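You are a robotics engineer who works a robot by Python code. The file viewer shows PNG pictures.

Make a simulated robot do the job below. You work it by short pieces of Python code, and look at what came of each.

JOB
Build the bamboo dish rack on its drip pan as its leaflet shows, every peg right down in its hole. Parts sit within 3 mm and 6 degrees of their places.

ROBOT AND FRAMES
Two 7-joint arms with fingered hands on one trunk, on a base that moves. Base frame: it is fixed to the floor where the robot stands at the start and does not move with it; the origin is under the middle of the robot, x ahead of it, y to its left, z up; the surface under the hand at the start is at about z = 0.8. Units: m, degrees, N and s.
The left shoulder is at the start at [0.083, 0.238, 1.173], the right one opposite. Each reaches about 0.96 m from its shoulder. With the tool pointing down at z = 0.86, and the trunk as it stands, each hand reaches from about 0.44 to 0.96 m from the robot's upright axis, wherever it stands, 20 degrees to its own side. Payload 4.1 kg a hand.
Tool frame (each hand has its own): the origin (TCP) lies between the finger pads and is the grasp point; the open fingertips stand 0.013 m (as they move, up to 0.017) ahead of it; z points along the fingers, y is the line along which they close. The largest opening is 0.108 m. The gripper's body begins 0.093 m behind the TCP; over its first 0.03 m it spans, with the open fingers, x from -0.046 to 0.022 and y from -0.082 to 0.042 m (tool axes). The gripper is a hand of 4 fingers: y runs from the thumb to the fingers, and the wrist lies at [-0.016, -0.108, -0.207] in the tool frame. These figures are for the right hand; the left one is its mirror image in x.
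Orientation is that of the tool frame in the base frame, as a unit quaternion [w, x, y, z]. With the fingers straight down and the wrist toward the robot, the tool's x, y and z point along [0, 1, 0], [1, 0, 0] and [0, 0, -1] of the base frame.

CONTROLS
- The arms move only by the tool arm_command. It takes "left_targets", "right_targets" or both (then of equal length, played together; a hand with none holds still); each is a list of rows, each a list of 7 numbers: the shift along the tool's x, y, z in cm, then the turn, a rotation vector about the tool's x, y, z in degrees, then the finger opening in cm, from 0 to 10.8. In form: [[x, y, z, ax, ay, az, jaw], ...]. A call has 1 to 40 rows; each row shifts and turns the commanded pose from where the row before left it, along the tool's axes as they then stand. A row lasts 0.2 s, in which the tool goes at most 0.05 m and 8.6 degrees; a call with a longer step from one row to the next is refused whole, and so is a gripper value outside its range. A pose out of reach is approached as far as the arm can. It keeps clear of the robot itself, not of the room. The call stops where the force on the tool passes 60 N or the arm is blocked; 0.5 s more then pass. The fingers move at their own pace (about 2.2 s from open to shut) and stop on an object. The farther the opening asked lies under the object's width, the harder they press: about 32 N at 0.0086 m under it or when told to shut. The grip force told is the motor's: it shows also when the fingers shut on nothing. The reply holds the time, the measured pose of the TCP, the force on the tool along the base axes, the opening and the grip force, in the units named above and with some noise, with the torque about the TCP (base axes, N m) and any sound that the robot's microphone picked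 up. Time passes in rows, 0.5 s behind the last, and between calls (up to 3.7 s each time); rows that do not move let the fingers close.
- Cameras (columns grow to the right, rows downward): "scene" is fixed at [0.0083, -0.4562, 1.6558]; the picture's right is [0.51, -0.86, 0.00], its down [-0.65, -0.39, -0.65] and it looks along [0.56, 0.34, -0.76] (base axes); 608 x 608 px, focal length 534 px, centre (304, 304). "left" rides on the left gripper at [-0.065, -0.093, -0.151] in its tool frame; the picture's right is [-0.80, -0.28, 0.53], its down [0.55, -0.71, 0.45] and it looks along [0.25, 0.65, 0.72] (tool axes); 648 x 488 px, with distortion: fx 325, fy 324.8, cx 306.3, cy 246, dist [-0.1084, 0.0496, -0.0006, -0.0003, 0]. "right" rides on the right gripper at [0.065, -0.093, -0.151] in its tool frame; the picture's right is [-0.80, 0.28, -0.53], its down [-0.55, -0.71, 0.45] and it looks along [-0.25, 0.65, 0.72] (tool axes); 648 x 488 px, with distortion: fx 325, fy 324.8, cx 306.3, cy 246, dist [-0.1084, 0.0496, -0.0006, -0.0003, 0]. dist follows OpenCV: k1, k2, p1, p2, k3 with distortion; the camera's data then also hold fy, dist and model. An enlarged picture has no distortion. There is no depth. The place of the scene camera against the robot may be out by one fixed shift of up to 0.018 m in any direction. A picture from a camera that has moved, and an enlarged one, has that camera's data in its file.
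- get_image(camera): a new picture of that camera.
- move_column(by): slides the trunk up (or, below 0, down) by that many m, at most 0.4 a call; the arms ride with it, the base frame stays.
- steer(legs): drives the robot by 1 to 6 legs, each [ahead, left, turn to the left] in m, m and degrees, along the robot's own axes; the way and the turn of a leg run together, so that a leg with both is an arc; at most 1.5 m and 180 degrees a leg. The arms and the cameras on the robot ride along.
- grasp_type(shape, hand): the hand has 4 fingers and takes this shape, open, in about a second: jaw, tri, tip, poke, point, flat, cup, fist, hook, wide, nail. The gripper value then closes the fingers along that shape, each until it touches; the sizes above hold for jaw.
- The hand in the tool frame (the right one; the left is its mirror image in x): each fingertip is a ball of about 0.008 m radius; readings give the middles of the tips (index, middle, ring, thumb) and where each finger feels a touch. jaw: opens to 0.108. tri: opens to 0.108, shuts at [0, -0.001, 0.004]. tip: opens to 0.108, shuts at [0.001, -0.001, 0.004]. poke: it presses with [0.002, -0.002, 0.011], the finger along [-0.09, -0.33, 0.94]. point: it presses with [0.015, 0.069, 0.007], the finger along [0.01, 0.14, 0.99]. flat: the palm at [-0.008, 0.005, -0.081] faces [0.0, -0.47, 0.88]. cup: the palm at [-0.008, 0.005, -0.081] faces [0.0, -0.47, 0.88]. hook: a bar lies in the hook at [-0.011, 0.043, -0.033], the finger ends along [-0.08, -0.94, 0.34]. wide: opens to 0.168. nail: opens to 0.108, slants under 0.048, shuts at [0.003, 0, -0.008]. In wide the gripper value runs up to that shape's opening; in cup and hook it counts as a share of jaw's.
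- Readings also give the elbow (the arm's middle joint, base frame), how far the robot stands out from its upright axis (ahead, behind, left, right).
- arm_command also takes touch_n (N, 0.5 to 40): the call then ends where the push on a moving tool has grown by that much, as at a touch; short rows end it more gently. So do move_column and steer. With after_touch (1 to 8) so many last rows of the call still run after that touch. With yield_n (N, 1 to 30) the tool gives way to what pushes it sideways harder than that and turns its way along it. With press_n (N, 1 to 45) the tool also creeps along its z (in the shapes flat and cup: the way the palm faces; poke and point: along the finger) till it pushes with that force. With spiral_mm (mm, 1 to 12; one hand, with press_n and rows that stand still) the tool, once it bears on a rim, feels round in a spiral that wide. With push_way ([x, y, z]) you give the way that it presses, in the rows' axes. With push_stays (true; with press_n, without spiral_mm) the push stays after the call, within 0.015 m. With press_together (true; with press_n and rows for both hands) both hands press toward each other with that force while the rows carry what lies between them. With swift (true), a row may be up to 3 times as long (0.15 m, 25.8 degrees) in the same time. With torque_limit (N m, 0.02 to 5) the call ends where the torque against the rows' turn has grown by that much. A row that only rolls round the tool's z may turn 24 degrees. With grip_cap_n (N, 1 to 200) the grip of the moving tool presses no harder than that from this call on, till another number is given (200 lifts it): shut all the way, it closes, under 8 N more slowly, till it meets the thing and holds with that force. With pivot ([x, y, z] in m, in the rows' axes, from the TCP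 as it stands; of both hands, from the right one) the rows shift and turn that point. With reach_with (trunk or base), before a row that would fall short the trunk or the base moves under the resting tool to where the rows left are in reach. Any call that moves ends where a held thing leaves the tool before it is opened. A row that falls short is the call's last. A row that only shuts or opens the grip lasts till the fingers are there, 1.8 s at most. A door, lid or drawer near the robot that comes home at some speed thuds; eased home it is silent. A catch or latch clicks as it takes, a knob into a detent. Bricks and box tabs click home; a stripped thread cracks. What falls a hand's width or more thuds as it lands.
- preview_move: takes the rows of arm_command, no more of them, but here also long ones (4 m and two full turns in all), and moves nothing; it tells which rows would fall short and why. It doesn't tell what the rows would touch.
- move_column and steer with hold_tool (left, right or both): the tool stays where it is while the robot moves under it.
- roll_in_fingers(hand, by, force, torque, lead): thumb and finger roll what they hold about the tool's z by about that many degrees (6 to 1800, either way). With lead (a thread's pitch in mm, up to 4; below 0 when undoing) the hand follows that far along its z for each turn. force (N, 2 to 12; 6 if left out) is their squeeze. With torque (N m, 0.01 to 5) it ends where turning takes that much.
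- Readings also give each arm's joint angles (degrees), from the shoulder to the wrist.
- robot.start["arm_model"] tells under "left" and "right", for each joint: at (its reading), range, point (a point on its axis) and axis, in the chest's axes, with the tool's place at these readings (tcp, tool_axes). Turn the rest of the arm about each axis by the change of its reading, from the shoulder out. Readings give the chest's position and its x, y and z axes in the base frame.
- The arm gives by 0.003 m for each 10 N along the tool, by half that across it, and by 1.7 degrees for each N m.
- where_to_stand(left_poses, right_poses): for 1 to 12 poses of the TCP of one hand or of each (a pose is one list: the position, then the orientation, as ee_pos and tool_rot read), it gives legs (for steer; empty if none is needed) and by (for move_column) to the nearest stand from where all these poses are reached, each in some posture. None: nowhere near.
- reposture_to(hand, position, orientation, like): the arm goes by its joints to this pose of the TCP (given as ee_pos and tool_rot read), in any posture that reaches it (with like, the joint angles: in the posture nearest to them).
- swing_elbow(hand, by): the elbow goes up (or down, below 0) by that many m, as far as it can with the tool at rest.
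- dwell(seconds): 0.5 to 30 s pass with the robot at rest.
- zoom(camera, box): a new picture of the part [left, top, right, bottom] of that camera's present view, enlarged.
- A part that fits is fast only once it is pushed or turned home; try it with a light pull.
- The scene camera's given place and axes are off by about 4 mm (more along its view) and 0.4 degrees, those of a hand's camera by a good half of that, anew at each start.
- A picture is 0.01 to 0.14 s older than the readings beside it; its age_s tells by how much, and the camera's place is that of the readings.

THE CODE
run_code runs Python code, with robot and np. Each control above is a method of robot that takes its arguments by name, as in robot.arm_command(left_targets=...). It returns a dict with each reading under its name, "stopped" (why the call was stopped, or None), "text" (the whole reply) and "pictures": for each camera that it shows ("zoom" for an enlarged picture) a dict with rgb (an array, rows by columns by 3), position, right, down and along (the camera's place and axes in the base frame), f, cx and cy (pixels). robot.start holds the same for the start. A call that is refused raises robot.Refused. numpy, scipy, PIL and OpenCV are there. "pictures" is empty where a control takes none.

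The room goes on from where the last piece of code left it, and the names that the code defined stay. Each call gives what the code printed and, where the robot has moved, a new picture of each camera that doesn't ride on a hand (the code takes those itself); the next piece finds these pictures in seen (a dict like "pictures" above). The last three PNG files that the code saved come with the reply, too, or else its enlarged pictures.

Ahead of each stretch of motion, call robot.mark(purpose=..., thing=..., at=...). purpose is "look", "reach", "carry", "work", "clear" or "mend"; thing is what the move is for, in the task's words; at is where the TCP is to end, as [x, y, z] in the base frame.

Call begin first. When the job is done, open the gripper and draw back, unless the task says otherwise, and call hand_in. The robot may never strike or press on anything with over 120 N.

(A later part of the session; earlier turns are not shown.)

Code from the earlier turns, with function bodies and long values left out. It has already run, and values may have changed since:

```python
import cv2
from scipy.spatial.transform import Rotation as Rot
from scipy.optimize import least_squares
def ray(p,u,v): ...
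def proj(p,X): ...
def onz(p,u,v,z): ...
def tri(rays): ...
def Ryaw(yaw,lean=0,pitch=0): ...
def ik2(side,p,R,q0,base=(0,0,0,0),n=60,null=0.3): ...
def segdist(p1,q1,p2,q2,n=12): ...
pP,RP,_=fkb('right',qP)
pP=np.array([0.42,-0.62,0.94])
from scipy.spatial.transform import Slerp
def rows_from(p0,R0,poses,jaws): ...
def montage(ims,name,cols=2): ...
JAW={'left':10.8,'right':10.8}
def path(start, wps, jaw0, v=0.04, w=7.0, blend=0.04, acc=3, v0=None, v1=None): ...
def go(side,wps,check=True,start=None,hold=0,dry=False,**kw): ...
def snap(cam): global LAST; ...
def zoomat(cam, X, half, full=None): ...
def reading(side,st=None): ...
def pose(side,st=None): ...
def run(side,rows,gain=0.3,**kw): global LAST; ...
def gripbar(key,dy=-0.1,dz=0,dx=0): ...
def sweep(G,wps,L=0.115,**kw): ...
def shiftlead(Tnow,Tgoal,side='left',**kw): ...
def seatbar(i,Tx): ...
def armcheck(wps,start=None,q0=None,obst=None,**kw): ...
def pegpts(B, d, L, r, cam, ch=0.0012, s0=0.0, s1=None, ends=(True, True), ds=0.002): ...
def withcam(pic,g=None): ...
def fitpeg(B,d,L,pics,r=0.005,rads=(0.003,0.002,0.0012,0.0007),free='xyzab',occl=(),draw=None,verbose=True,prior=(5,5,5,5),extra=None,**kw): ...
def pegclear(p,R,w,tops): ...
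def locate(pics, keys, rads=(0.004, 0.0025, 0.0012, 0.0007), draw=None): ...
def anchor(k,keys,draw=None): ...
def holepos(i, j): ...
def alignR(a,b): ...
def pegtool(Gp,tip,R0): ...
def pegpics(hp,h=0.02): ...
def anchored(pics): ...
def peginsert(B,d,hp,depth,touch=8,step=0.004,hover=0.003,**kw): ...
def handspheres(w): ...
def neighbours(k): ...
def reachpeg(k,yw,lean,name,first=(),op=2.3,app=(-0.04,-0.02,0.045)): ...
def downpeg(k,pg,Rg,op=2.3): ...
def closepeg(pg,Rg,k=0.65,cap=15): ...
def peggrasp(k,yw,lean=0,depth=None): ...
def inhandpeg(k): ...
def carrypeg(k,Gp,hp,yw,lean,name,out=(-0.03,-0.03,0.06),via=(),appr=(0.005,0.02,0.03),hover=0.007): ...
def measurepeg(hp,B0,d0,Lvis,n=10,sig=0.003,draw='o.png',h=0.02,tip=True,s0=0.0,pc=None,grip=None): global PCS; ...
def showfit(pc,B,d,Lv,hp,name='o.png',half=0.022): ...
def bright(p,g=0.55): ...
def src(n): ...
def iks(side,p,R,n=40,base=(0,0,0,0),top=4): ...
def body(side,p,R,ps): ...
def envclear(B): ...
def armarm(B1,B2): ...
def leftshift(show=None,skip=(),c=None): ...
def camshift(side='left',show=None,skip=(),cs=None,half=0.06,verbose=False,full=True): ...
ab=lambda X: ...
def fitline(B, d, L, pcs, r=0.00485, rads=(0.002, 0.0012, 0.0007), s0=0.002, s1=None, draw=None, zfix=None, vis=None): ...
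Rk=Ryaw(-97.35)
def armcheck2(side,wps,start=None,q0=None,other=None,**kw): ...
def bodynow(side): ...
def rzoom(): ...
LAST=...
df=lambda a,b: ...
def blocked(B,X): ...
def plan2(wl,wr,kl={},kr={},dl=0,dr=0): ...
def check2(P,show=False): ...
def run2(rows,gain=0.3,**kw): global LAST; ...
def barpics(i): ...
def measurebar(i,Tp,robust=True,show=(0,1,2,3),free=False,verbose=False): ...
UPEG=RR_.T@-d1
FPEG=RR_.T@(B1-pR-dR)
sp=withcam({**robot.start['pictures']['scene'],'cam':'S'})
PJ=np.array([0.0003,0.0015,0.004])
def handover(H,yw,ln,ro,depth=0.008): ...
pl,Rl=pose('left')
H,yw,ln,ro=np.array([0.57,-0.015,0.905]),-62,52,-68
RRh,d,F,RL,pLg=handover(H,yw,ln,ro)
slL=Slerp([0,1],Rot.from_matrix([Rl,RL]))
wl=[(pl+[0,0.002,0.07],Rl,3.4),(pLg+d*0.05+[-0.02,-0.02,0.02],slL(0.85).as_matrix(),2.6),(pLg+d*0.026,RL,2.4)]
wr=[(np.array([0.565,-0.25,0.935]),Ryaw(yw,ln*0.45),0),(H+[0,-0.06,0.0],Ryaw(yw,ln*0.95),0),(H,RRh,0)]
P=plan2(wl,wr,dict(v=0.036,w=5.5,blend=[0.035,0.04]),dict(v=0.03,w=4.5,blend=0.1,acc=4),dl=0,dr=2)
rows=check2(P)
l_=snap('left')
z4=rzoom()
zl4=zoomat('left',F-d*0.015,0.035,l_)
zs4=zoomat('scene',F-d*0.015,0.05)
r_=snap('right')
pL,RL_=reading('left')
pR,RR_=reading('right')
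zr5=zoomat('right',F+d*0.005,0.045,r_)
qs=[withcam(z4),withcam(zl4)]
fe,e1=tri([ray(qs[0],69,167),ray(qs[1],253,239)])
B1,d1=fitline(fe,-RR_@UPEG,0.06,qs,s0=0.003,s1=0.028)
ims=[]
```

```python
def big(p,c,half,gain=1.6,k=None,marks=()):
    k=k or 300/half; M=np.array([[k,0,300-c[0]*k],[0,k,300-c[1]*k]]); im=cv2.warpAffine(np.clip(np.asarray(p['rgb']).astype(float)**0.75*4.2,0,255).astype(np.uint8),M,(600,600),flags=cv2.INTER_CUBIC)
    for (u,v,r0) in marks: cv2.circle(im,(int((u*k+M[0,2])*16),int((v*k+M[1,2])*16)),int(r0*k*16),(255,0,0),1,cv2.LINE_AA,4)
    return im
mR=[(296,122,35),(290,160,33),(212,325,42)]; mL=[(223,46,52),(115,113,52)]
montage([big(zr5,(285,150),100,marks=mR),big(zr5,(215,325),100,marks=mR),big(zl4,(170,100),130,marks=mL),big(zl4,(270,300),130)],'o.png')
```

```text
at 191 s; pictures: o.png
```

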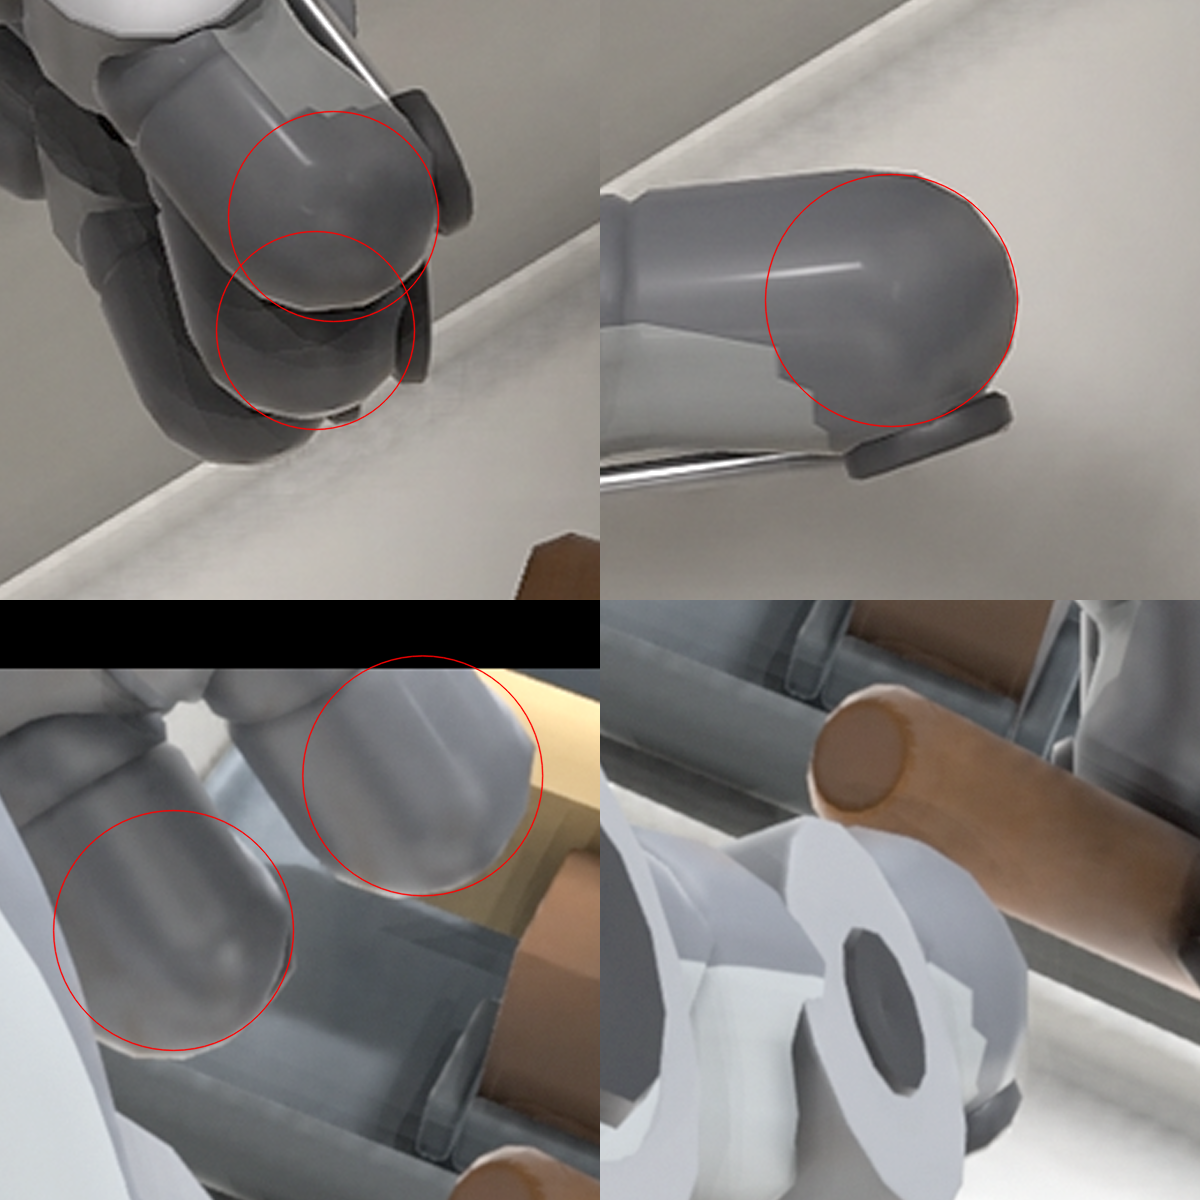

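```python
def relfit(qR,qL,oR,oL,feR,feL):
    tips=np.array(LAST['left_fingertips'],float); pL,RL_=reading('left'); tips[:2,0]=[-0.009,0.0095]; tips[3,0]=0.001
    def f(x):
        T_=tips.copy(); T_[:3,1]-=x[6]*1e-3; T_[3,1]+=x[6]*1e-3; X=pL+T_@RL_.T; E=pL+RL_@(x[7:10]*1e-3); o=[]
        for q,ob,fe_,s in ((qR,oR,feR,x[:3]),(qL,oL,feL,x[3:6])):
            for k,uv in ob.items(): o+=list((proj(q,X[k]-s*1e-3)-uv)/3)
            o+=list((proj(q,E-s*1e-3)-fe_)/1.5)
        return np.r_[o,x[:3]/3,x[3:6]/2,x[6]/1.0]
    s=least_squares(f,np.r_[np.zeros(7),0,0,20.]); print('shifts',s.x[:7].round(1),'end in left tool',s.x[7:].round(1),'res',s.fun.round(1)); return s.x
x_=relfit(withcam(zr5),withcam(zl4),{0:(294,119),1:(287,156),3:(212,325)},{0:(219,45),1:(113,115),3:(263,346)},(359.5,250),(253.5,236))
```

```text
shifts [-3.9  0.8  1.4 -0.9 -2.3  0.9  0.2] end in left tool [ 4.3  2.9 23.5] res [ 0.3 -0.3  1.2  0.2 -1.1  1.7 -0.1 -0.8  1.1 -0.7  1.4  0.2 -2.3 -0.7  0.1  0.6 -1.3  0.3  0.5 -0.4 -1.2  0.5  0.2]
at 191 s; pictures: none, as the robot has not moved
```

```python
tot=np.array([4.0,1.4,29.0])/10
fr=np.array([[0.45,0.45,0.12],[0.9,0.9,0.4],[1,1,0.72],[1,1,0.93],[1,1,1]]); st=np.diff(np.r_[np.zeros((1,3)),fr*tot],axis=0)
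r=run('left',[[*map(float,s),0,0,0,2.4] for s in st],gain=0); print(r['left_fingertips'])
l_=snap('left'); r_=snap('right'); pL,RL_=reading('left')
zr6=zoomat('right',pL+RL_@[0,0,0.01],0.035,r_); zl6=zoomat('left',pL+RL_@[0,0,0.01],0.035,l_)
montage([bright(zr6),bright(zl6)],'o.png')
for z_ in (zr6,zl6): print(proj(withcam(z_),pL+np.array(LAST['left_fingertips'])@RL_.T).round())
```

```text
t 192.5 stop None pos [0.5919 0.0039 0.9249] yaw -61.80 z [-0.599 -0.493 -0.631] F [0.3, 0.6, -0.9] T [-0.01, 0.01, -0.02] w 0.0247 grip 0.0 q [63.2, 43.3, -60.0, 84.5, 138.3, -55.4, -21.4]
    right_touch: [[0.0002, 0.0052, -0.0023], -, -, [-0.002, -0.004, -0.002]]
    left joints allow a turn about the tool's z of: [60.0, -180.0]
   reading-cmd mm [-1.4  1.5  0.7]
[[-0.008, 0.0198, 0.0036], [0.0099, 0.0194, 0.0039], [0.0266, 0.0199, 0.0], [0.0016, -0.0212, 0.0029]]
[[337.  89.]
 [317. 132.]
 [279. 154.]
 [238. 370.]]
[[305.  94.]
 [214. 158.]
 [115. 201.]
 [339. 364.]]
at 193 s; pictures: scene, o.png
```

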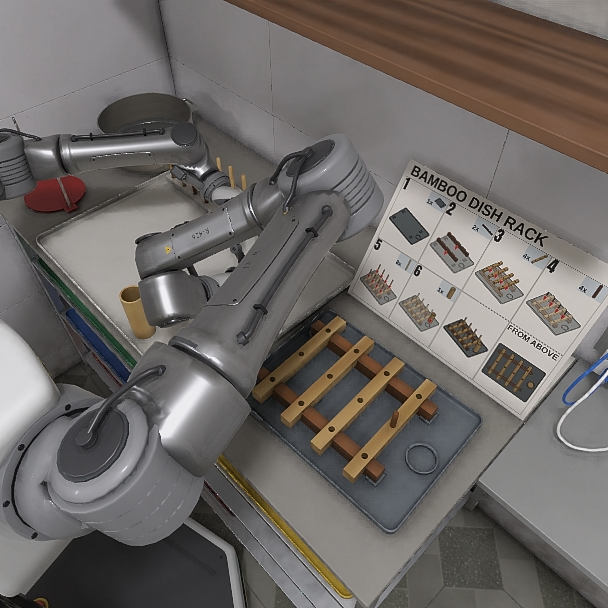

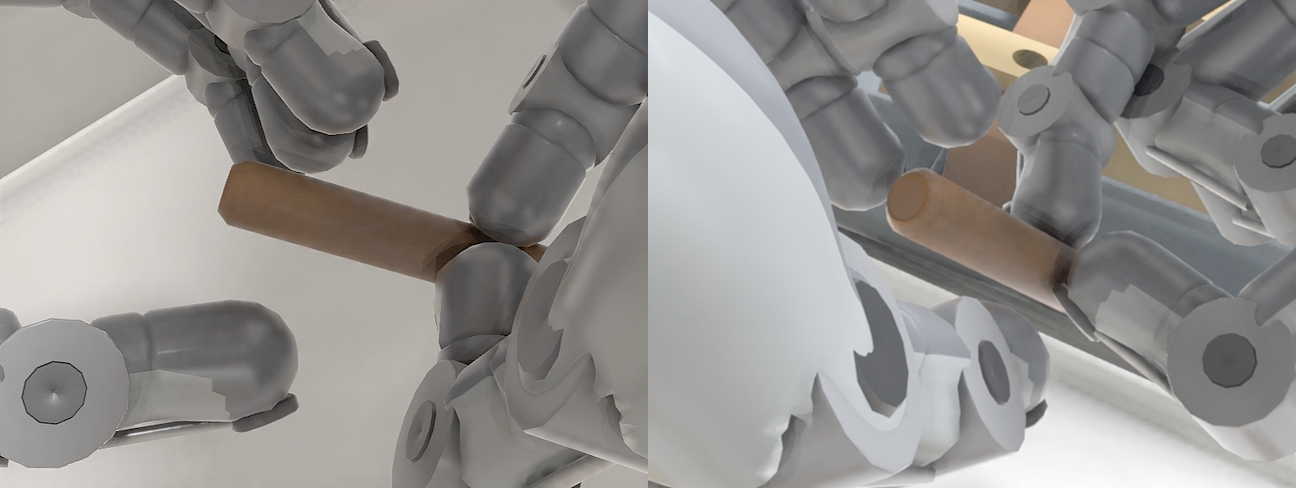

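```python
x_=relfit(withcam(zr6),withcam(zl6),{0:(338,89),1:(316,130),3:(243,353)},{0:(300,95),1:(203,159),3:(337,364)},(226,190),(259,198))
off=x_[7:9]+np.array([-0.036,0.012])*10-np.array([0.3,1.5]); print('off',off.round(1)); assert np.abs(off).max()<3
rows=([[float(off[0]*0.08),float(off[1]*0.08),0,0,0,0,1.9]] if np.abs(off).max()>0.9 else [])+[[0,0,0,0,0,0,0]]
r=run('left',rows,gain=0,grip_cap_n=12); print(r['left_fingertips'],r['right_fingertips'],r['right_gripper_width'])
l_=snap('left'); r_=snap('right'); pL,RL_=reading('left')
zr7=zoomat('right',pL+RL_@[0,0,0.015],0.035,r_); zl7=zoomat('left',pL+RL_@[0,0,0.015],0.035,l_)
montage([bright(zr7),bright(zl7)],'o.png')
```

```text
shifts [-3.4  1.4  2.4 -1.2 -1.7 -0.3  0.4] end in left tool [-1.2  1.  -6.9] res [-0.1 -1.1  0.4 -0.3 -0.3  0.8  0.   0.3  0.8  0.   1.5  0.7 -1.8 -0.1 -0.1 -0.3 -1.1  0.5  0.8 -0.6 -0.8 -0.2  0.4]
off [-1.9 -0.4]
t 194.6 stop None pos [0.5906 0.0036 0.9259] yaw -61.77 z [-0.6   -0.494 -0.63 ] F [0.8, -0.6, -0.5] T [-0.04, -0.02, 0.07] w 0.0019 grip 8.5 q [63.2, 43.4, -60.0, 85.0, 138.3, -55.1, -21.2]
    left_touch: [[-0.0043, 0.0048, 0.0046], [0.0036, 0.0047, 0.0043], -, [0.0005, -0.0022, 0.003]]
    right_touch: [[-0.0002, 0.0047, -0.0022], -, -, [-0.0004, -0.0041, -0.0018]]
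    left joints allow a turn about the tool's z of: [60.0, -180.0]
   reading-cmd mm [-1.6  1.1  0.6]
[[-0.0079, 0.0077, 0.0047], [0.0098, 0.0066, 0.0035], [0.0266, 0.0012, 0.0001], [-0.0014, -0.009, 0.002]] [[0.0032, 0.0091, -0.0074], [-0.0093, -0.0027, -0.0609], [-0.0276, -0.0042, -0.0699], [0.0013, -0.0097, -0.0087]] 0.0026
at 195 s; pictures: scene, o.png
```

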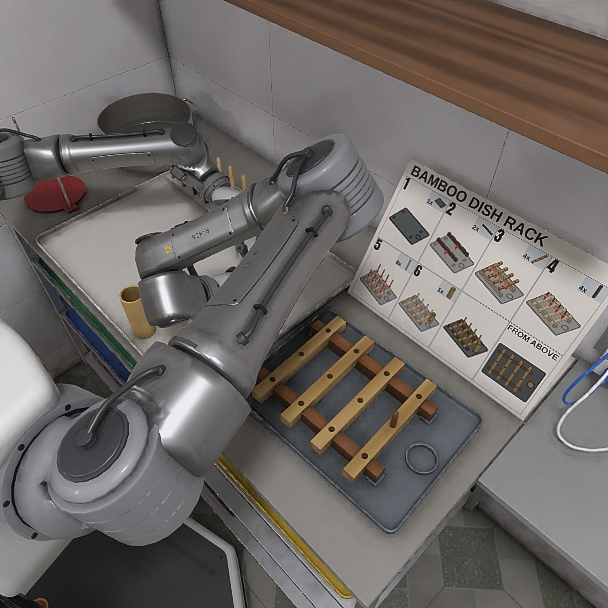

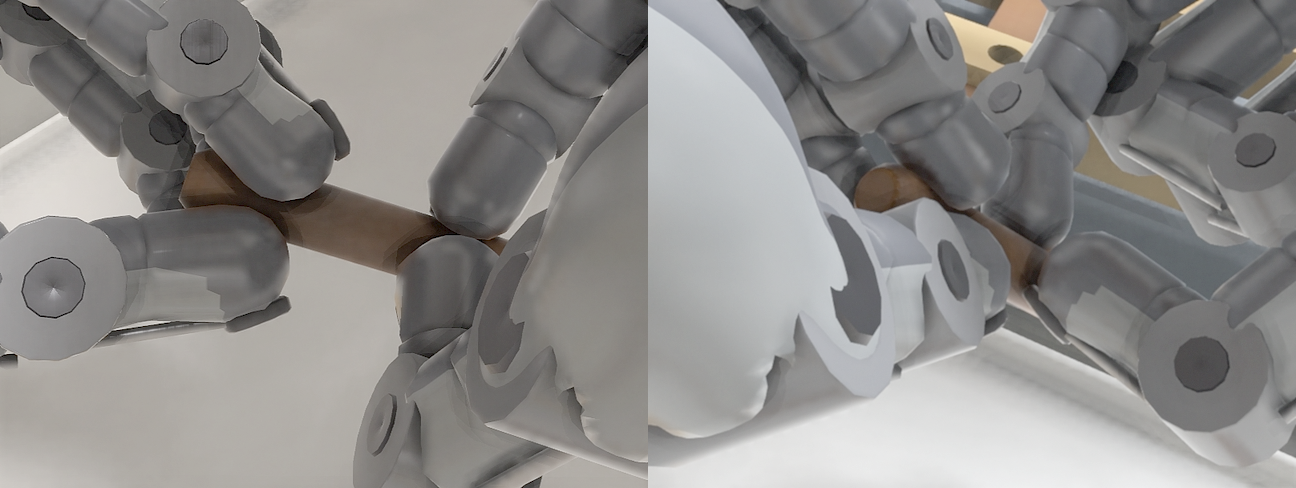

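```python
robot.mark(purpose='clear',thing='right hand, from the short peg back to its resting place',at=list(map(float,pP)))
r=run('right',[[0,0,0,0,0,0,2.6]],gain=0); print(r['left_fingertips'],r['left_finger_force'],r['left_gripper_width'])
l_=snap('left'); r_=snap('right'); pL,RL_=reading('left')
zr8=zoomat('right',pL+RL_@[0,0,0.025],0.04,r_); zl8=zoomat('left',pL+RL_@[0,0,0.025],0.035,l_)
montage([bright(zr8),bright(zl8)],'o.png')
```

```text
t 196.3 stop None pos [ 0.5698 -0.0141  0.9039] yaw -62.06 z [ 0.693  0.372 -0.617] F [-0.7, 0.2, 0.4] T [0.01, -0.03, 0.0] w 0.0264 grip 0.0 q [99.5, 22.4, -107.2, 116.6, -139.3, 99.5, 24.4]
    left_mean force: [-0.18, -0.07, 0.13]
    left_touch: [[-0.0048, 0.0039, 0.004], [0.0039, 0.0039, 0.0043], -, [0.0001, -0.0026, 0.0031]]
    right_mean force: [-0.01, 0.15, 0.07]
    right joints allow a turn about the tool's z of: [280.0, -70.0]
   reading-cmd mm [-0.1  0.7 -0.7]
[[-0.0086, 0.0074, 0.0039], [0.0089, 0.0069, 0.0044], [0.0276, 0.0018, 0.0009], [-0.0009, -0.0091, 0.0029]] 8.3 0.0012
at 196 s; pictures: scene, o.png
```

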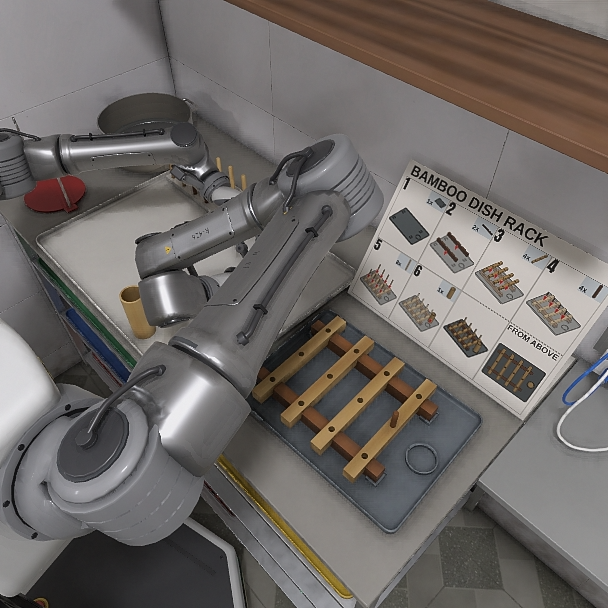

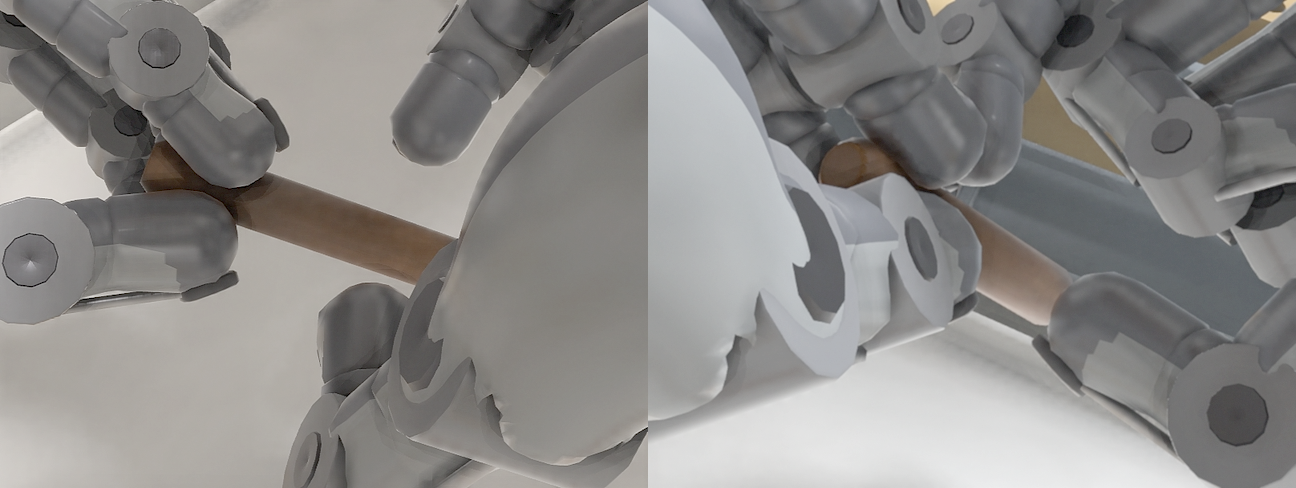

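```python
def axisfrom(views):
    N=[]
    for q,edges in views:
        ns=[np.cross(ray(q,*a)[1],ray(q,*b)[1]) for a,b in edges]; ns=[n/np.linalg.norm(n) for n in ns]; N.append(ns[0]+ns[1])
    d=np.cross(*N); return d/np.linalg.norm(d)
dd=axisfrom([(withcam(zr8),[((270,175),(455,236)),((240,226),(412,283))]),(withcam(zl8),[((307,196),(424,275)),((332,292),(398,324))])]); dd=RL_.T@dd; dd*=np.sign(dd[2]); print(dd)
Gp=(np.array([-0.0002,0.0012,0.004])+dd*0.049,-dd)
hp=holepos(2,0); pH,RH=pegtool(Gp,hp+[0,0,0.008],Ryaw(-85,0)); print(pH,RH[:,2])
pl,Rl=pose('left'); pr,Rr=pose('right'); slL=Slerp([0,1],Rot.from_matrix([Rl,RH]))
wl=[(np.array([0.56,-0.10,0.945]),slL(0.6).as_matrix(),0),(pH+[0.008,0.03,0.035],RH,0),(pH,RH,0)]
wr=[(pr-Rr[:,2]*0.035,Rr,2.6),(np.array([0.52,-0.22,0.975]),Ryaw(-60,28),2.6),(np.array([0.46,-0.44,0.97]),Slerp([0,1],Rot.from_matrix([Ryaw(-60,20),RP]))(0.4).as_matrix(),2.6),(np.array(pP),RP,2.6)]
P=plan2(wl,wr,dict(v=0.032,w=5,blend=[0.08,0.035]),dict(v=0.036,w=5.5,blend=[0.02,0.1,0.1]),dl=11,dr=0); rows=check2(P)
print('peg vs right fingers',[round(min(segdist(p+R@Gp[0],p,pr_+Rr_@t-[0,0,1e-4],pr_+Rr_@t,20) for t in np.array([[0.002,0.021,-0.007],[0.001,-0.021,-0.009]])),3) for (p,R),(pr_,Rr_) in zip(P['left'][0][:8],P['right'][0][:8])])
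```

```text
[-0.0406 -0.0293  0.9987]
[ 0.4663 -0.3025  0.9025] [ 0.043  -0.0257 -0.9987]
left margin 28 step 6 [ 77.   5. -74.  97.  58. -57.  22.] {'shelf': 0.149, 'wall': 0.221, 'cup': 0.097, 'pegs': 0.088, 'low': 0.034, 'leaf': 0.16}
right margin -1 step 24 [  99.  113. -147.   81.  -11.   52. -172.] {'shelf': 0.067, 'wall': 0.269, 'cup': 0.097, 'pegs': 0.314, 'low': 0.026, 'leaf': 0.146}
arm-arm [0.06, 0.07, 0.09, 0.11, 0.13, 0.15, 0.18, 0.21, 0.24, 0.27, 0.31, 0.33, 0.33, 0.33, 0.33, 0.33, 0.33, 0.33, 0.33, 0.33, 0.33, 0.31, 0.28, 0.25, 0.23, 0.23, 0.23, 0.23]
28 right hand would fall short: row 20, 21, 22 (row 20: joint 3, 7 at its end (1 is at the shoulder); short by 0.007 m and 1.0 degrees; another posture of the arm reaches the last pose; with reach_with the robot looks for a place from which the rows are in reach)
left fingertips at the last pose, as now bent (base frame): [[0.458, -0.309, 0.898], [0.476, -0.307, 0.899], [0.493, -0.3, 0.904], [0.464, -0.292, 0.899]]
right fingertips at the last pose, as now bent (base frame): [[0.435, -0.634, 0.931], [0.409, -0.664, 0.963], [0.394, -0.677, 0.959], [0.405, -0.619, 0.956]]
peg vs right fingers [np.float64(0.024), np.float64(0.036), np.float64(0.054), np.float64(0.075), np.float64(0.103), np.float64(0.133), np.float64(0.165), np.float64(0.197)]
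at 196 s; pictures: scene
```

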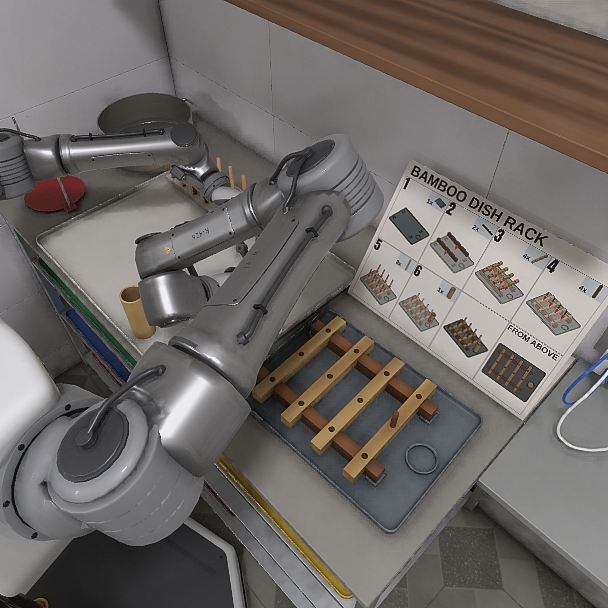

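```python
CR=np.array([[-0.80,0.28,-0.53],[-0.55,-0.71,0.45],[-0.25,0.65,0.72]]).T
def campic(p,R): 
    Rc=R@CR; return dict(position=p+R@[0.065,-0.093,-0.151],right=Rc[:,0],down=Rc[:,1],along=Rc[:,2],f=325,fy=324.8,cx=306.3,cy=246,dist=[-0.1084,0.0496,0,0,0])
handpoly=np.array([(380,160),(440,155),(648,235),(648,488),(560,488),(440,360),(300,400),(270,390),(280,290),(300,230)],np.float32)
todo=[(2,0),(1,0),(0,0)]+[(i,j) for i in (3,2,1,0) for j in (1,-1)]
def viewscore(p,R):
    q=campic(p,R); tops=[holepos(3,0)+[0,0,0.041]]; mg=999; occ=9; c=q['position']
    for i,j in todo:
        h=holepos(i,j)
        for X in (h,h+[0,0,0.035]):
            if (X-c)@q['along']<0.05: return -999,0
            u,v=proj(q,X); mg=min(mg,u,648-u,v,488-v,-cv2.pointPolygonTest(handpoly,(float(u),float(v)),True))
        for t in tops: occ=min(occ,segdist(np.r_[t[:2],0.84],t,h+[0,0,0.008],c,25))
        tops.append(h+[0,0,0.041 if j==0 else 0.089])
    return mg,occ
print(viewscore(np.array(pP),RP))
res=[]
for x in (0.28,0.33,0.38,0.43):
  for y in (-0.52,-0.58,-0.64):
    for z in (0.92,0.98):
      for yw in (0,15,30,45,60):
        for ln in (0,15,30):
          for pt in (0,-15,-30):
            p=np.array([x,y,z]); R=Ryaw(yw,ln,pt); mg,occ=viewscore(p,R)
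            if mg>25 and occ>0.012: res.append((occ,mg,p,yw,ln,pt))
print(len(res)); out=[]
for occ,mg,p,yw,ln,pt in sorted(res,key=lambda r:-r[0])[:150]:
    R=Ryaw(yw,ln,pt); q,e,jm,ps=ik2('right',p,R,[40,90,-60,120,-110,40,-120],n=40,null=0.1); B=body('right',p,R,ps)
    vb=min(blocked(B,holepos(i,j)) for i,j in ((3,-1),(3,1),(2,-1)))
    if e<0.002 and jm>12 and vb>0.01: out.append((occ,jm)); print(round(occ,3),round(mg),p,yw,ln,pt,round(jm),q.round(),round(vb,2),ab(campic(p,R)['position']).round())
```

```text
(np.float64(-11.15998310473691), np.float64(0.0029324070539110646))
99
0.019 73 [ 0.28 -0.64  0.98] 30 15 -30 23 [  -8.  124.  -68.   82. -131.  -83. -122.] 0.02 [-255. -477. 1078.]
0.019 60 [ 0.33 -0.58  0.98] 30 15 -30 20 [  -7.  127.  -60.   94. -130.  -72. -123.] 0.01 [-219. -408. 1078.]
0.019 53 [ 0.28 -0.64  0.98] 30 30 -30 27 [ -11.  119.  -62.   75. -136.  -88. -104.] 0.03 [-237. -497. 1086.]
0.018 28 [ 0.33 -0.64  0.98] 30 0 -30 21 [  -5.  126.  -65.   87. -128.  -73. -135.] 0.02 [-222. -449. 1064.]
0.018 25 [ 0.33 -0.52  0.98] 30 15 -30 17 [   1.  130.  -65.  106. -129.  -64. -127.] 0.01 [-231. -349. 1078.]
0.016 37 [ 0.33 -0.58  0.98] 30 30 -30 24 [ -11.  123.  -54.   87. -135.  -77. -105.] 0.02 [-201. -428. 1086.]
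0.016 37 [ 0.28 -0.64  0.98] 45 0 -30 23 [ -18.  124.  -57.   79. -135.  -89. -139.] 0.02 [-251. -498. 1064.]
0.016 39 [ 0.33 -0.64  0.98] 30 15 -30 24 [ -14.  123.  -55.   80. -132.  -79. -117.] 0.02 [-206. -466. 1078.]
0.016 48 [ 0.33 -0.58  0.98] 30 0 -30 17 [   6.  130.  -71.  101. -129.  -64. -139.] 0.02 [-235. -390. 1064.]
0.015 60 [ 0.28 -0.58  0.92] 15 30 -15 22 [ -17.  125.  -57.   94. -133.  -66. -109.] 0.01 [-237. -407. 1058.]
0.015 45 [ 0.33 -0.52  0.98] 30 0 -30 15 [  20.  132.  -79.  113. -131.  -54. -142.] 0.03 [-247. -331. 1064.]
0.015 66 [ 0.28 -0.64  0.98] 30 0 -30 20 [   1.  127.  -77.   89. -129.  -78. -139.] 0.02 [-271. -459. 1064.]
0.015 44 [ 0.38 -0.52  0.92] 30 15 -30 28 [  -3.  119.  -53.  101. -134.  -54. -125.] 0.03 [-182. -339. 1018.]
0.014 34 [ 0.28 -0.52  0.98] 15 30 -30 16 [   5.  131.  -81.  110. -121.  -69. -122.] 0.02 [-282. -344. 1086.]
0.014 45 [ 0.28 -0.58  0.98] 30 15 -30 18 [  -5.  129.  -70.   96. -130.  -77. -128.] 0.01 [-268. -418. 1078.]
0.014 26 [ 0.38 -0.52  0.92] 30 30 -30 24 [ -10.  114.  -44.   94. -140.  -59. -105.] 0.04 [-164. -358. 1026.]
0.014 47 [ 0.33 -0.58  0.92] 30 30 -30 24 [  -7.  114.  -56.   85. -140.  -72. -106.] 0.04 [-201. -428. 1026.]
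0.013 55 [ 0.33 -0.64  0.92] 30 30 -30 18 [   6.  109.  -66.   71. -146.  -79.  -99.] 0.05 [-188. -486. 1026.]
0.013 30 [ 0.28 -0.58  0.92] 30 30 -30 27 [  -7.  116.  -64.   87. -137.  -78. -113.] 0.04 [-250. -438. 1026.]
0.013 63 [ 0.33 -0.58  0.92] 30 15 -30 28 [  -7.  119.  -59.   91. -133.  -67. -125.] 0.03 [-219. -408. 1018.]
0.012 44 [ 0.38 -0.58  0.92] 45 0 -30 25 [ -39.  119.  -21.   84. -139.  -69. -135.] 0.02 [-166. -419. 1004.]
at 196 s; pictures: none, as the robot has not moved
```

```python
def viewscore2(p,R):
    q=campic(p,R); tops=[holepos(3,0)+[0,0,0.041]]; mg=999; occ=[]; c=q['position']
    for i,j in todo:
        h=holepos(i,j)
        for X in (h,h+[0,0,0.035]):
            if (X-c)@q['along']<0.05: return -999,[0]
            u,v=proj(q,X); mg=min(mg,u,648-u,v,488-v,-cv2.pointPolygonTest(handpoly,(float(u),float(v)),True))
        if mg<10: return mg,[0]
        occ.append(min(segdist(np.r_[t[:2],0.84],t,h+[0,0,0.008],c,15) for t in tops)); tops.append(h+[0,0,0.041 if j==0 else 0.089])
    return mg,np.array(occ)
out=[]
for x in (0.33,0.38,0.43,0.48):
  for y in (-0.52,-0.58,-0.64):
    for z in (0.90,0.96):
      for yw in (-15,0,15,30):
        for ln in (15,30,45):
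          for pt in (15,0,-15):
            p=np.array([x,y,z]); R=Ryaw(yw,ln,pt); mg,occ=viewscore2(p,R)
            if mg<15: continue
            q,e,jm,ps=ik2('right',p,R,[20,70,-10,110,-100,60,-130],n=40,null=0.1); B=body('right',p,R,ps)
            vb=min(blocked(B,holepos(i,j)) for i,j in ((3,-1),(3,1),(2,-1)))
            if e<0.002 and jm>12 and vb>0.0 and q[5]>15: out.append((np.minimum(occ,0.012).sum(),round(mg),p,yw,ln,pt,round(jm),q.round(),round(vb,2),ab(campic(p,R)['position']).round(),(occ*1e3).round()))
out.sort(key=lambda r:-r[0]); print(len(out))
for o in out[:14]: print(*o[1:])
```

```text
0
at 196 s; pictures: none, as the robot has not moved
```

```python
out=[]
for x in (0.33,0.40,0.47):
  for y in (-0.52,-0.60,-0.66):
    for z in (0.92,):
      for yw in (-30,-15,0,15,30):
        for ln in (15,30,45,60):
          for pt in (30,15,0,-15):
            p=np.array([x,y,z]); R=Ryaw(yw,ln,pt); mg,occ=viewscore2(p,R)
            if mg<12: continue
            q,e,jm,ps=ik2('right',p,R,[0,60,20,90,-95,70,-140],n=50,null=0.1); B=body('right',p,R,ps)
            vb=min(blocked(B,holepos(i,j)) for i,j in ((3,-1),(3,1),(2,-1)))
            if e<0.002 and jm>8: out.append((np.minimum(occ,0.012).sum(),round(mg),p,yw,ln,pt,round(jm),q.round(),round(vb,2),ab(campic(p,R)['position']).round(),(occ*1e3).round()))
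out.sort(key=lambda r:-r[0]); print(len(out))
for o in out[:16]: print(*o[1:])
print(Rot.from_matrix(Ryaw(0).T@RP).as_euler('ZYX',degrees=True))
for via in (Slerp([0,1],Rot.from_matrix([RP,Rk]))(0.55).as_matrix(),Slerp([0,1],Rot.from_matrix([RP,Ryaw(-60,50)]))(0.55).as_matrix()):
  for mid in (Ryaw(-60,28),Ryaw(-80,20),Ryaw(-65,50,15)):
    wr=[(pr-Rr[:,2]*0.035,Rr,2.6),(np.array([0.52,-0.22,0.975]),mid,2.6),(np.array([0.45,-0.43,0.965]),via,2.6),(np.array(pP),RP,2.6)]
    go('right',wr,v=0.036,w=5.5,blend=[0.02,0.1,0.1],dry=True)
```

```text
0
[64.6479 35.7367 48.9076]
23 right hand would fall short: row 22, 23 (row 22: joint 3, 7 at its end (1 is at the shoulder); short by 0.013 m and 3.0 degrees; another posture of the arm reaches the last pose; with reach_with the robot looks for a place from which the rows are in reach)
right fingertips at the last pose, as now bent (base frame): [[0.435, -0.634, 0.931], [0.409, -0.664, 0.963], [0.394, -0.677, 0.959], [0.405, -
25 right hand would fall short: row 23, 24, 25 (row 23: joint 7 at its end (1 is at the shoulder); short by 0.005 m and 1.0 degrees; another posture of the arm reaches the last pose; with reach_with the robot looks for a place from which the rows are in reach)
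right fingertips at the last pose, as now bent (base frame): [[0.435, -0.634, 0.931], [0.409, -0.664, 0.963], [0.393, -0.677, 0.959], [0.405, 
25 right hand would fall short: row 8, 24, 25 (row 8: joint 4 at its end (1 is at the shoulder); short by 0.024 m and 2.0 degrees; another posture of the arm reaches the last pose; with reach_with the robot looks for a place from which the rows are in reach)
right fingertips at the last pose, as now bent (base frame): [[0.435, -0.634, 0.931], [0.409, -0.664, 0.963], [0.393, -0.677, 0.959], [0.405, -0
21 right hand would fall short: row 19, 20 (row 19: joint 3, 7 at its end (1 is at the shoulder); short by 0.018 m and 2.0 degrees; another posture of the arm reaches the last pose; with reach_with the robot looks for a place from which the rows are in reach)
right fingertips at the last pose, as now bent (base frame): [[0.435, -0.634, 0.931], [0.409, -0.664, 0.963], [0.393, -0.677, 0.959], [0.405, -
24 right hand would fall short: row 22, 23 (row 22: joint 3, 7 at its end (1 is at the shoulder); short by 0.018 m and 2.0 degrees; another posture of the arm reaches the last pose; with reach_with the robot looks for a place from which the rows are in reach)
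right fingertips at the last pose, as now bent (base frame): [[0.435, -0.634, 0.931], [0.409, -0.664, 0.963], [0.393, -0.677, 0.959], [0.405, -
21 right hand would fall short: row 8, 9, 10, 11, 12, 13, 14, 15, 16, 17 (row 8: joint 4 at its end (1 is at the shoulder); short by 0.034 m and 2.0 degrees; another posture of the arm reaches the last pose; with reach_with the robot looks for a place from which the rows are in reach)
right fingertips at the last pose, as now bent (base frame): [[0.435, -0.634, 0.931], [0.409, -0.664, 0.962], [0.393,
at 196 s; pictures: scene
```

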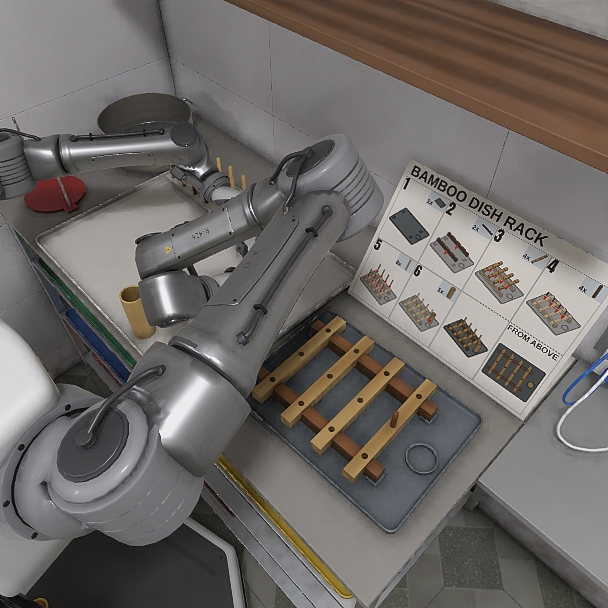

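```python
for p_,o_ in (([0.38,-0.52,0.92],(30,15,-30)),([0.33,-0.58,0.92],(30,15,-30)),([0.28,-0.58,0.92],(15,30,-15)),([0.38,-0.52,0.92],(30,30,-30))):
  for mid in (Ryaw(-60,28),Ryaw(-35,25),Ryaw(-15,20,-10)):
    wr=[(pr-Rr[:,2]*0.035,Rr,2.6),(np.array([0.52,-0.22,0.975]),mid,2.6),(np.array([0.44,-0.44,0.97]),Slerp([0,1],Rot.from_matrix([mid,Ryaw(*o_)]))(0.7).as_matrix(),2.6),(np.array(p_),Ryaw(*o_),2.6)]
    kw=dict(v=0.036,w=6,blend=[0.02,0.1,0.1]); poses,js=path(pose('right'),wr,2.6,**kw)
    t=robot.preview_move(right_targets=rows_from(*pose('right'),poses,js))['text'].split('\n')[0]; print(p_,o_,t[:130])
    if 'every row' in t: armcheck2('right',wr,**kw)
```

```text
[0.38, -0.52, 0.92] (30, 15, -30) right hand would fall short: row 11, 12, 13, 14, 15, 16, 17, 18, 19, 20, 21, 22, 23, 24 (row 11: joint 4 at its end (1 is at the s
[0.38, -0.52, 0.92] (30, 15, -30) every row is in reach
right 21 rows; margin 3 max step 22 end q [  16.  118.  -69.  102. -138.  -51. -122.] {'shelf': 0.068, 'wall': 0.291, 'cup': 0.097, 'pegs': 0.315, 'low': 0.035, 'leaf': 0.194}
[0.38, -0.52, 0.92] (30, 15, -30) every row is in reach
right 23 rows; margin 2 max step 18 end q [  17.  118.  -70.  102. -138.  -51. -122.] {'shelf': 0.073, 'wall': 0.29, 'cup': 0.097, 'pegs': 0.314, 'low': 0.033, 'leaf': 0.195}
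[0.33, -0.58, 0.92] (30, 15, -30) right hand would fall short: row 11, 12, 13, 14, 15, 16, 17, 18, 19, 20, 21, 22, 23, 24, 25 (row 11: joint 4 at its end (1 is at t
[0.33, -0.58, 0.92] (30, 15, -30) every row is in reach
right 23 rows; margin 3 max step 24 end q [   8.  118.  -71.   92. -137.  -65. -123.] {'shelf': 0.068, 'wall': 0.291, 'cup': 0.097, 'pegs': 0.315, 'low': 0.035, 'leaf': 0.194}
[0.33, -0.58, 0.92] (30, 15, -30) every row is in reach
right 25 rows; margin 3 max step 19 end q [   8.  118.  -71.   92. -137.  -65. -123.] {'shelf': 0.073, 'wall': 0.29, 'cup': 0.097, 'pegs': 0.314, 'low': 0.033, 'leaf': 0.195}
[0.28, -0.58, 0.92] (15, 30, -15) right hand would fall short: row 17, 18, 19, 20, 21, 22, 23, 24 (row 17: joint 2, 3, 7 at its end (1 is at the shoulder); short by
[0.28, -0.58, 0.92] (15, 30, -15) right hand would fall short: row 15, 16, 17, 18, 19, 20, 21, 22, 23 (row 15: joint 3, 7 at its end (1 is at the shoulder); short b
[0.28, -0.58, 0.92] (15, 30, -15) right hand would fall short: row 18, 19, 20, 21, 22, 23, 24, 25 (row 18: joint 3, 7 at its end (1 is at the shoulder); short by 0.
[0.38, -0.52, 0.92] (30, 30, -30) right hand would fall short: row 11, 12, 13, 14, 15, 16, 17, 18, 19, 20, 21, 22, 23 (row 11: joint 4 at its end (1 is at the shoul
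[0.38, -0.52, 0.92] (30, 30, -30) right hand would fall short: row 15 (row 15: the arm can't take that pose from this posture; short by 0.027 m and 5.0 degrees; ano
[0.38, -0.52, 0.92] (30, 30, -30) right hand would fall short: row 17 (row 17: the arm can't take that pose from this posture; short by 0.034 m and 5.0 degrees; ano
at 196 s; pictures: scene
```

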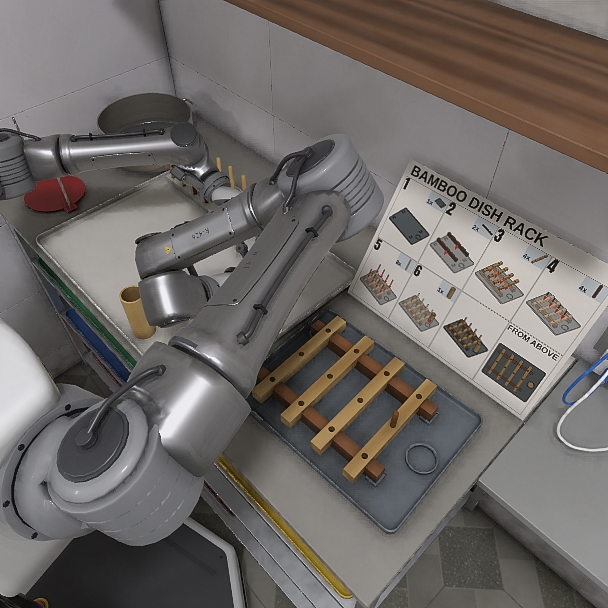

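```python
pP2=np.array([0.36,-0.55,0.92]); RP2=Ryaw(30,15,-30); mid=Ryaw(-15,20,-10); print(viewscore2(pP2,RP2))
wr=[(pr-Rr[:,2]*0.04,Rr,2.6),(np.array([0.53,-0.22,0.98]),mid,2.6),(np.array([0.45,-0.44,0.97]),Slerp([0,1],Rot.from_matrix([mid,RP2]))(0.7).as_matrix(),2.6),(pP2,RP2,2.6)]
P=plan2(wl,wr,dict(v=0.032,w=5,blend=[0.08,0.035]),dict(v=0.036,w=5.5,blend=[0.012,0.1,0.1]),dl=14,dr=0); rows=check2(P)
print('peg vs right fingers',[round(float(min(segdist(p+R@Gp[0],p,pr_+Rr_@t-[0,0,1e-4],pr_+Rr_@t,20) for t in np.array([[0.002,0.021,-0.007],[0.001,-0.021,-0.009]]))),3) for (p,R),(pr_,Rr_) in zip(P['left'][0][:8],P['right'][0][:8])])
assert 'every row is in reach' in robot.preview_move(**rows)['text']
robot.mark(purpose='carry',thing='second short dark peg, to the middle hole of the third crossbar',at=(pH-[0,0,0.025]).tolist())
r=run2(rows)
pics=pegpics(hp); montage(pics[:3]+[snap('right')],'o.png')
```

```text
(np.float64(51.225545576379034), array([0.0357, 0.0296, 0.0269, 0.0525, 0.075 , 0.0154, 0.0243, 0.0241, 0.0192, 0.0159, 0.0176]))
left margin 28 step 6 [ 75.   5. -73.  97.  58. -59.  21.] {'shelf': 0.149, 'wall': 0.221, 'cup': 0.088, 'pegs': 0.088, 'low': 0.034, 'leaf': 0.16}
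right margin 4 step 26 [  -4.  119.  -56.   96. -134.  -60. -124.] {'shelf': 0.074, 'wall': 0.281, 'cup': 0.097, 'pegs': 0.314, 'low': 0.035, 'leaf': 0.189}
arm-arm [0.06, 0.07, 0.08, 0.09, 0.11, 0.12, 0.13, 0.15, 0.16, 0.18, 0.19, 0.21, 0.23, 0.27, 0.3, 0.32, 0.33, 0.33, 0.33, 0.33, 0.33, 0.33, 0.33, 0.33, 0.32, 0.29, 0.27, 0.23, 0.21, 0.2, 0.2]
31 every row is in reach
left fingertips at the last pose, as now bent (base frame): [[0.458, -0.309, 0.898], [0.476, -0.307, 0.899], [0.493, -0.3, 0.904], [0.464, -0.292, 0.899]]
right fingertips at the last pose, as now bent (base frame): [[0.373, -0.544, 0.935], [0.344, -0.581, 0.956], [0.347, -0.601, 0.958], [0.339, -0.56, 0.915]]
peg vs right fingers [0.024, 0.036, 0.054, 0.063, 0.075, 0.091, 0.109, 0.128]
left pos [ 0.4668 -0.3042  0.9028] reading-cmd mm [ 0.5 -1.7  0.3] F [-0.1, -0.3, 0.1] w 0.0 q [96.1, 10.0, -93.7, 98.7, 63.1, -34.9, 38.8] touch [[-0.0046, 0.0064, 0.0001], [0.005, 0.0098, 0.0004], None, None]
right pos [ 0.357  -0.5504  0.9168] reading-cmd mm [-3.  -0.4 -3.2] F [-0.1, 0.2, 0.6] w 0.0265 q [31.6, 118.5, -86.3, 98.5, -142.5, -55.7, -120.3] touch None
t 204.4 stop stopped in row 31 (left hand): the held thing left the tool; the commanded pose is now the measured one []
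at 204 s; pictures: scene, o.png
```

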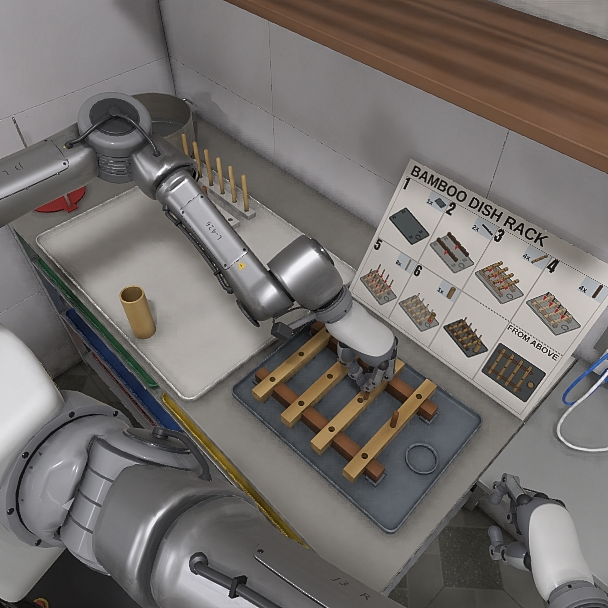

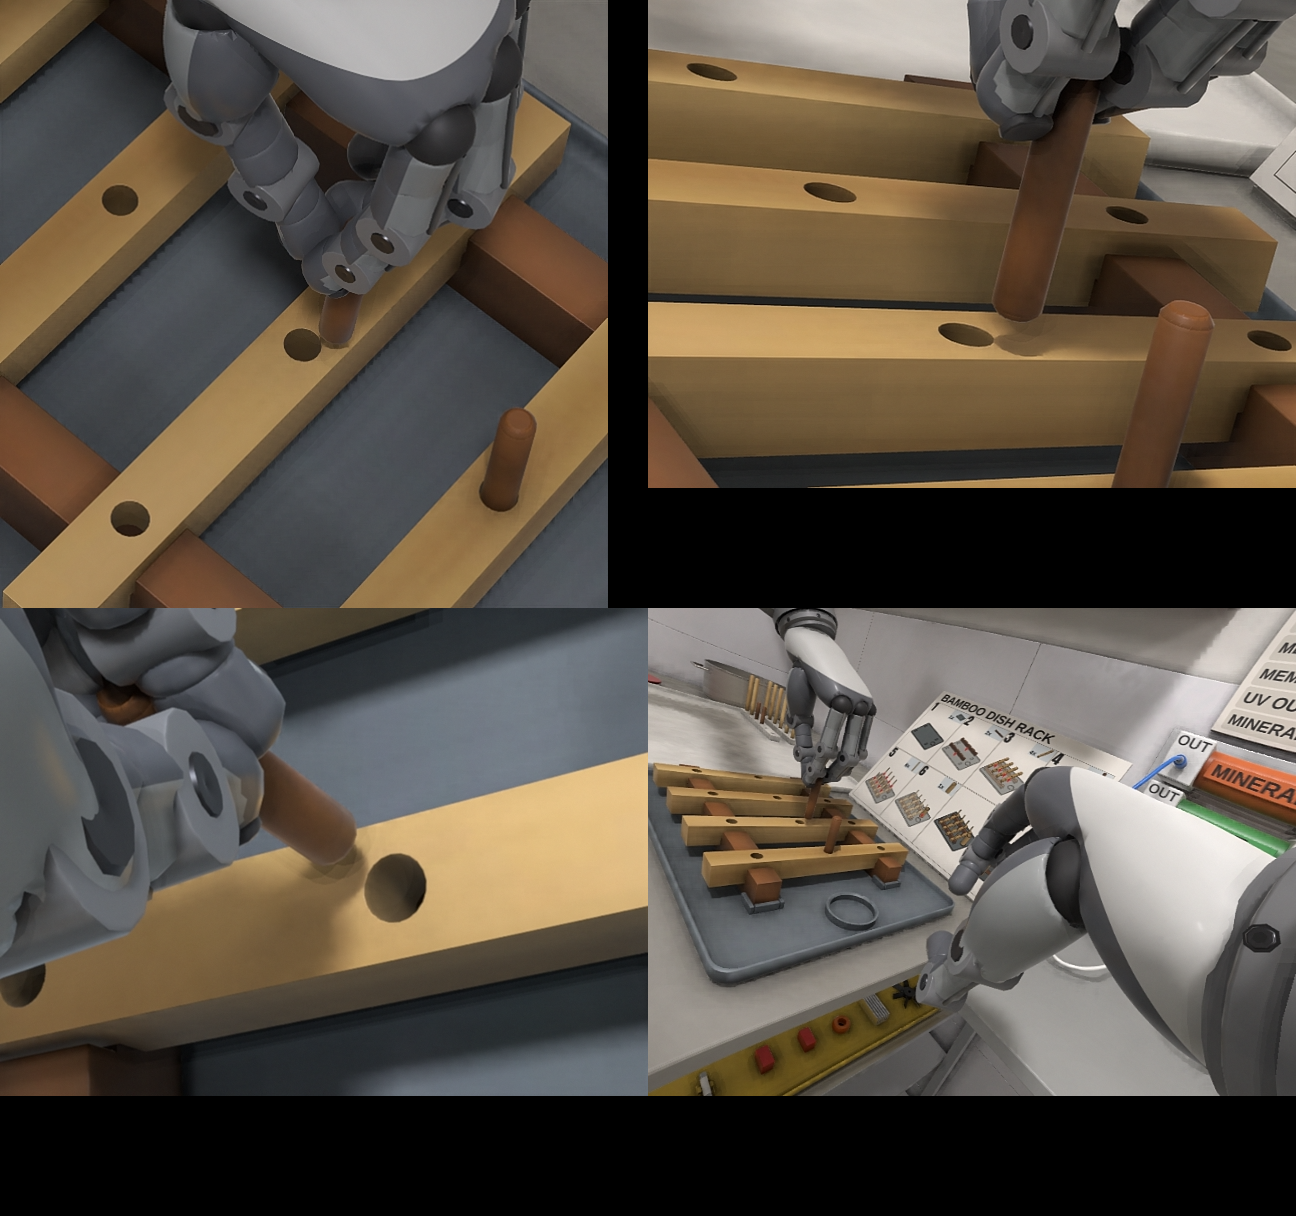

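```python
print(LAST['left_fingertips'],LAST['left_finger_force'])
pc=anchored(pics)
tp,e1=tri([ray(pc[0],335,338),ray(pc[1],371,311),ray(pc[2],332,241)]); print((tp-hp).round(4),np.round(e1,4))
pL,RL_=reading('left'); c_=pL+RL_@np.array([0.0002,0.008,0.0]); d0=(c_-tp)/np.linalg.norm(c_-tp)
B,d=measurepeg(hp,tp,d0,0.036,n=8,sig=0.0008,pc=pc); showfit(pc,B,d,0.036,hp,half=0.028)
print('in tool',(RL_.T@(B-pL)*1e3).round(1),(RL_.T@d).round(3))
```

```text
[[-0.0086, 0.005, 0.0039], [0.0102, 0.0039, 0.0033], [0.027, 0.004, 0.0001], [-0.0013, -0.0036, 0.001]] 7.9
   cams {'L': [-0.6, -0.2, 1.9], 'R': [0.3, 1.1, -0.5]}
[ 0.0043 -0.0077  0.0078] [0.0019 0.0014 0.0012]
peg [ 0.4705 -0.3119  0.85  ] tilt [-2.48 -2.33] r 4.85 L 36.0 [(0, 32, 0.24), (1, 43, 0.14), (2, 31, 0.08)] 73
   tip - hole mm (a,b,z) [ 5.77 -6.96  8.46] tilt (a,b) [-1.93 -2.8 ] sup 5.67
in tool [ 0.9  6.3 53.2] [-0.006  0.069 -0.998]
at 204 s; pictures: o.png
```

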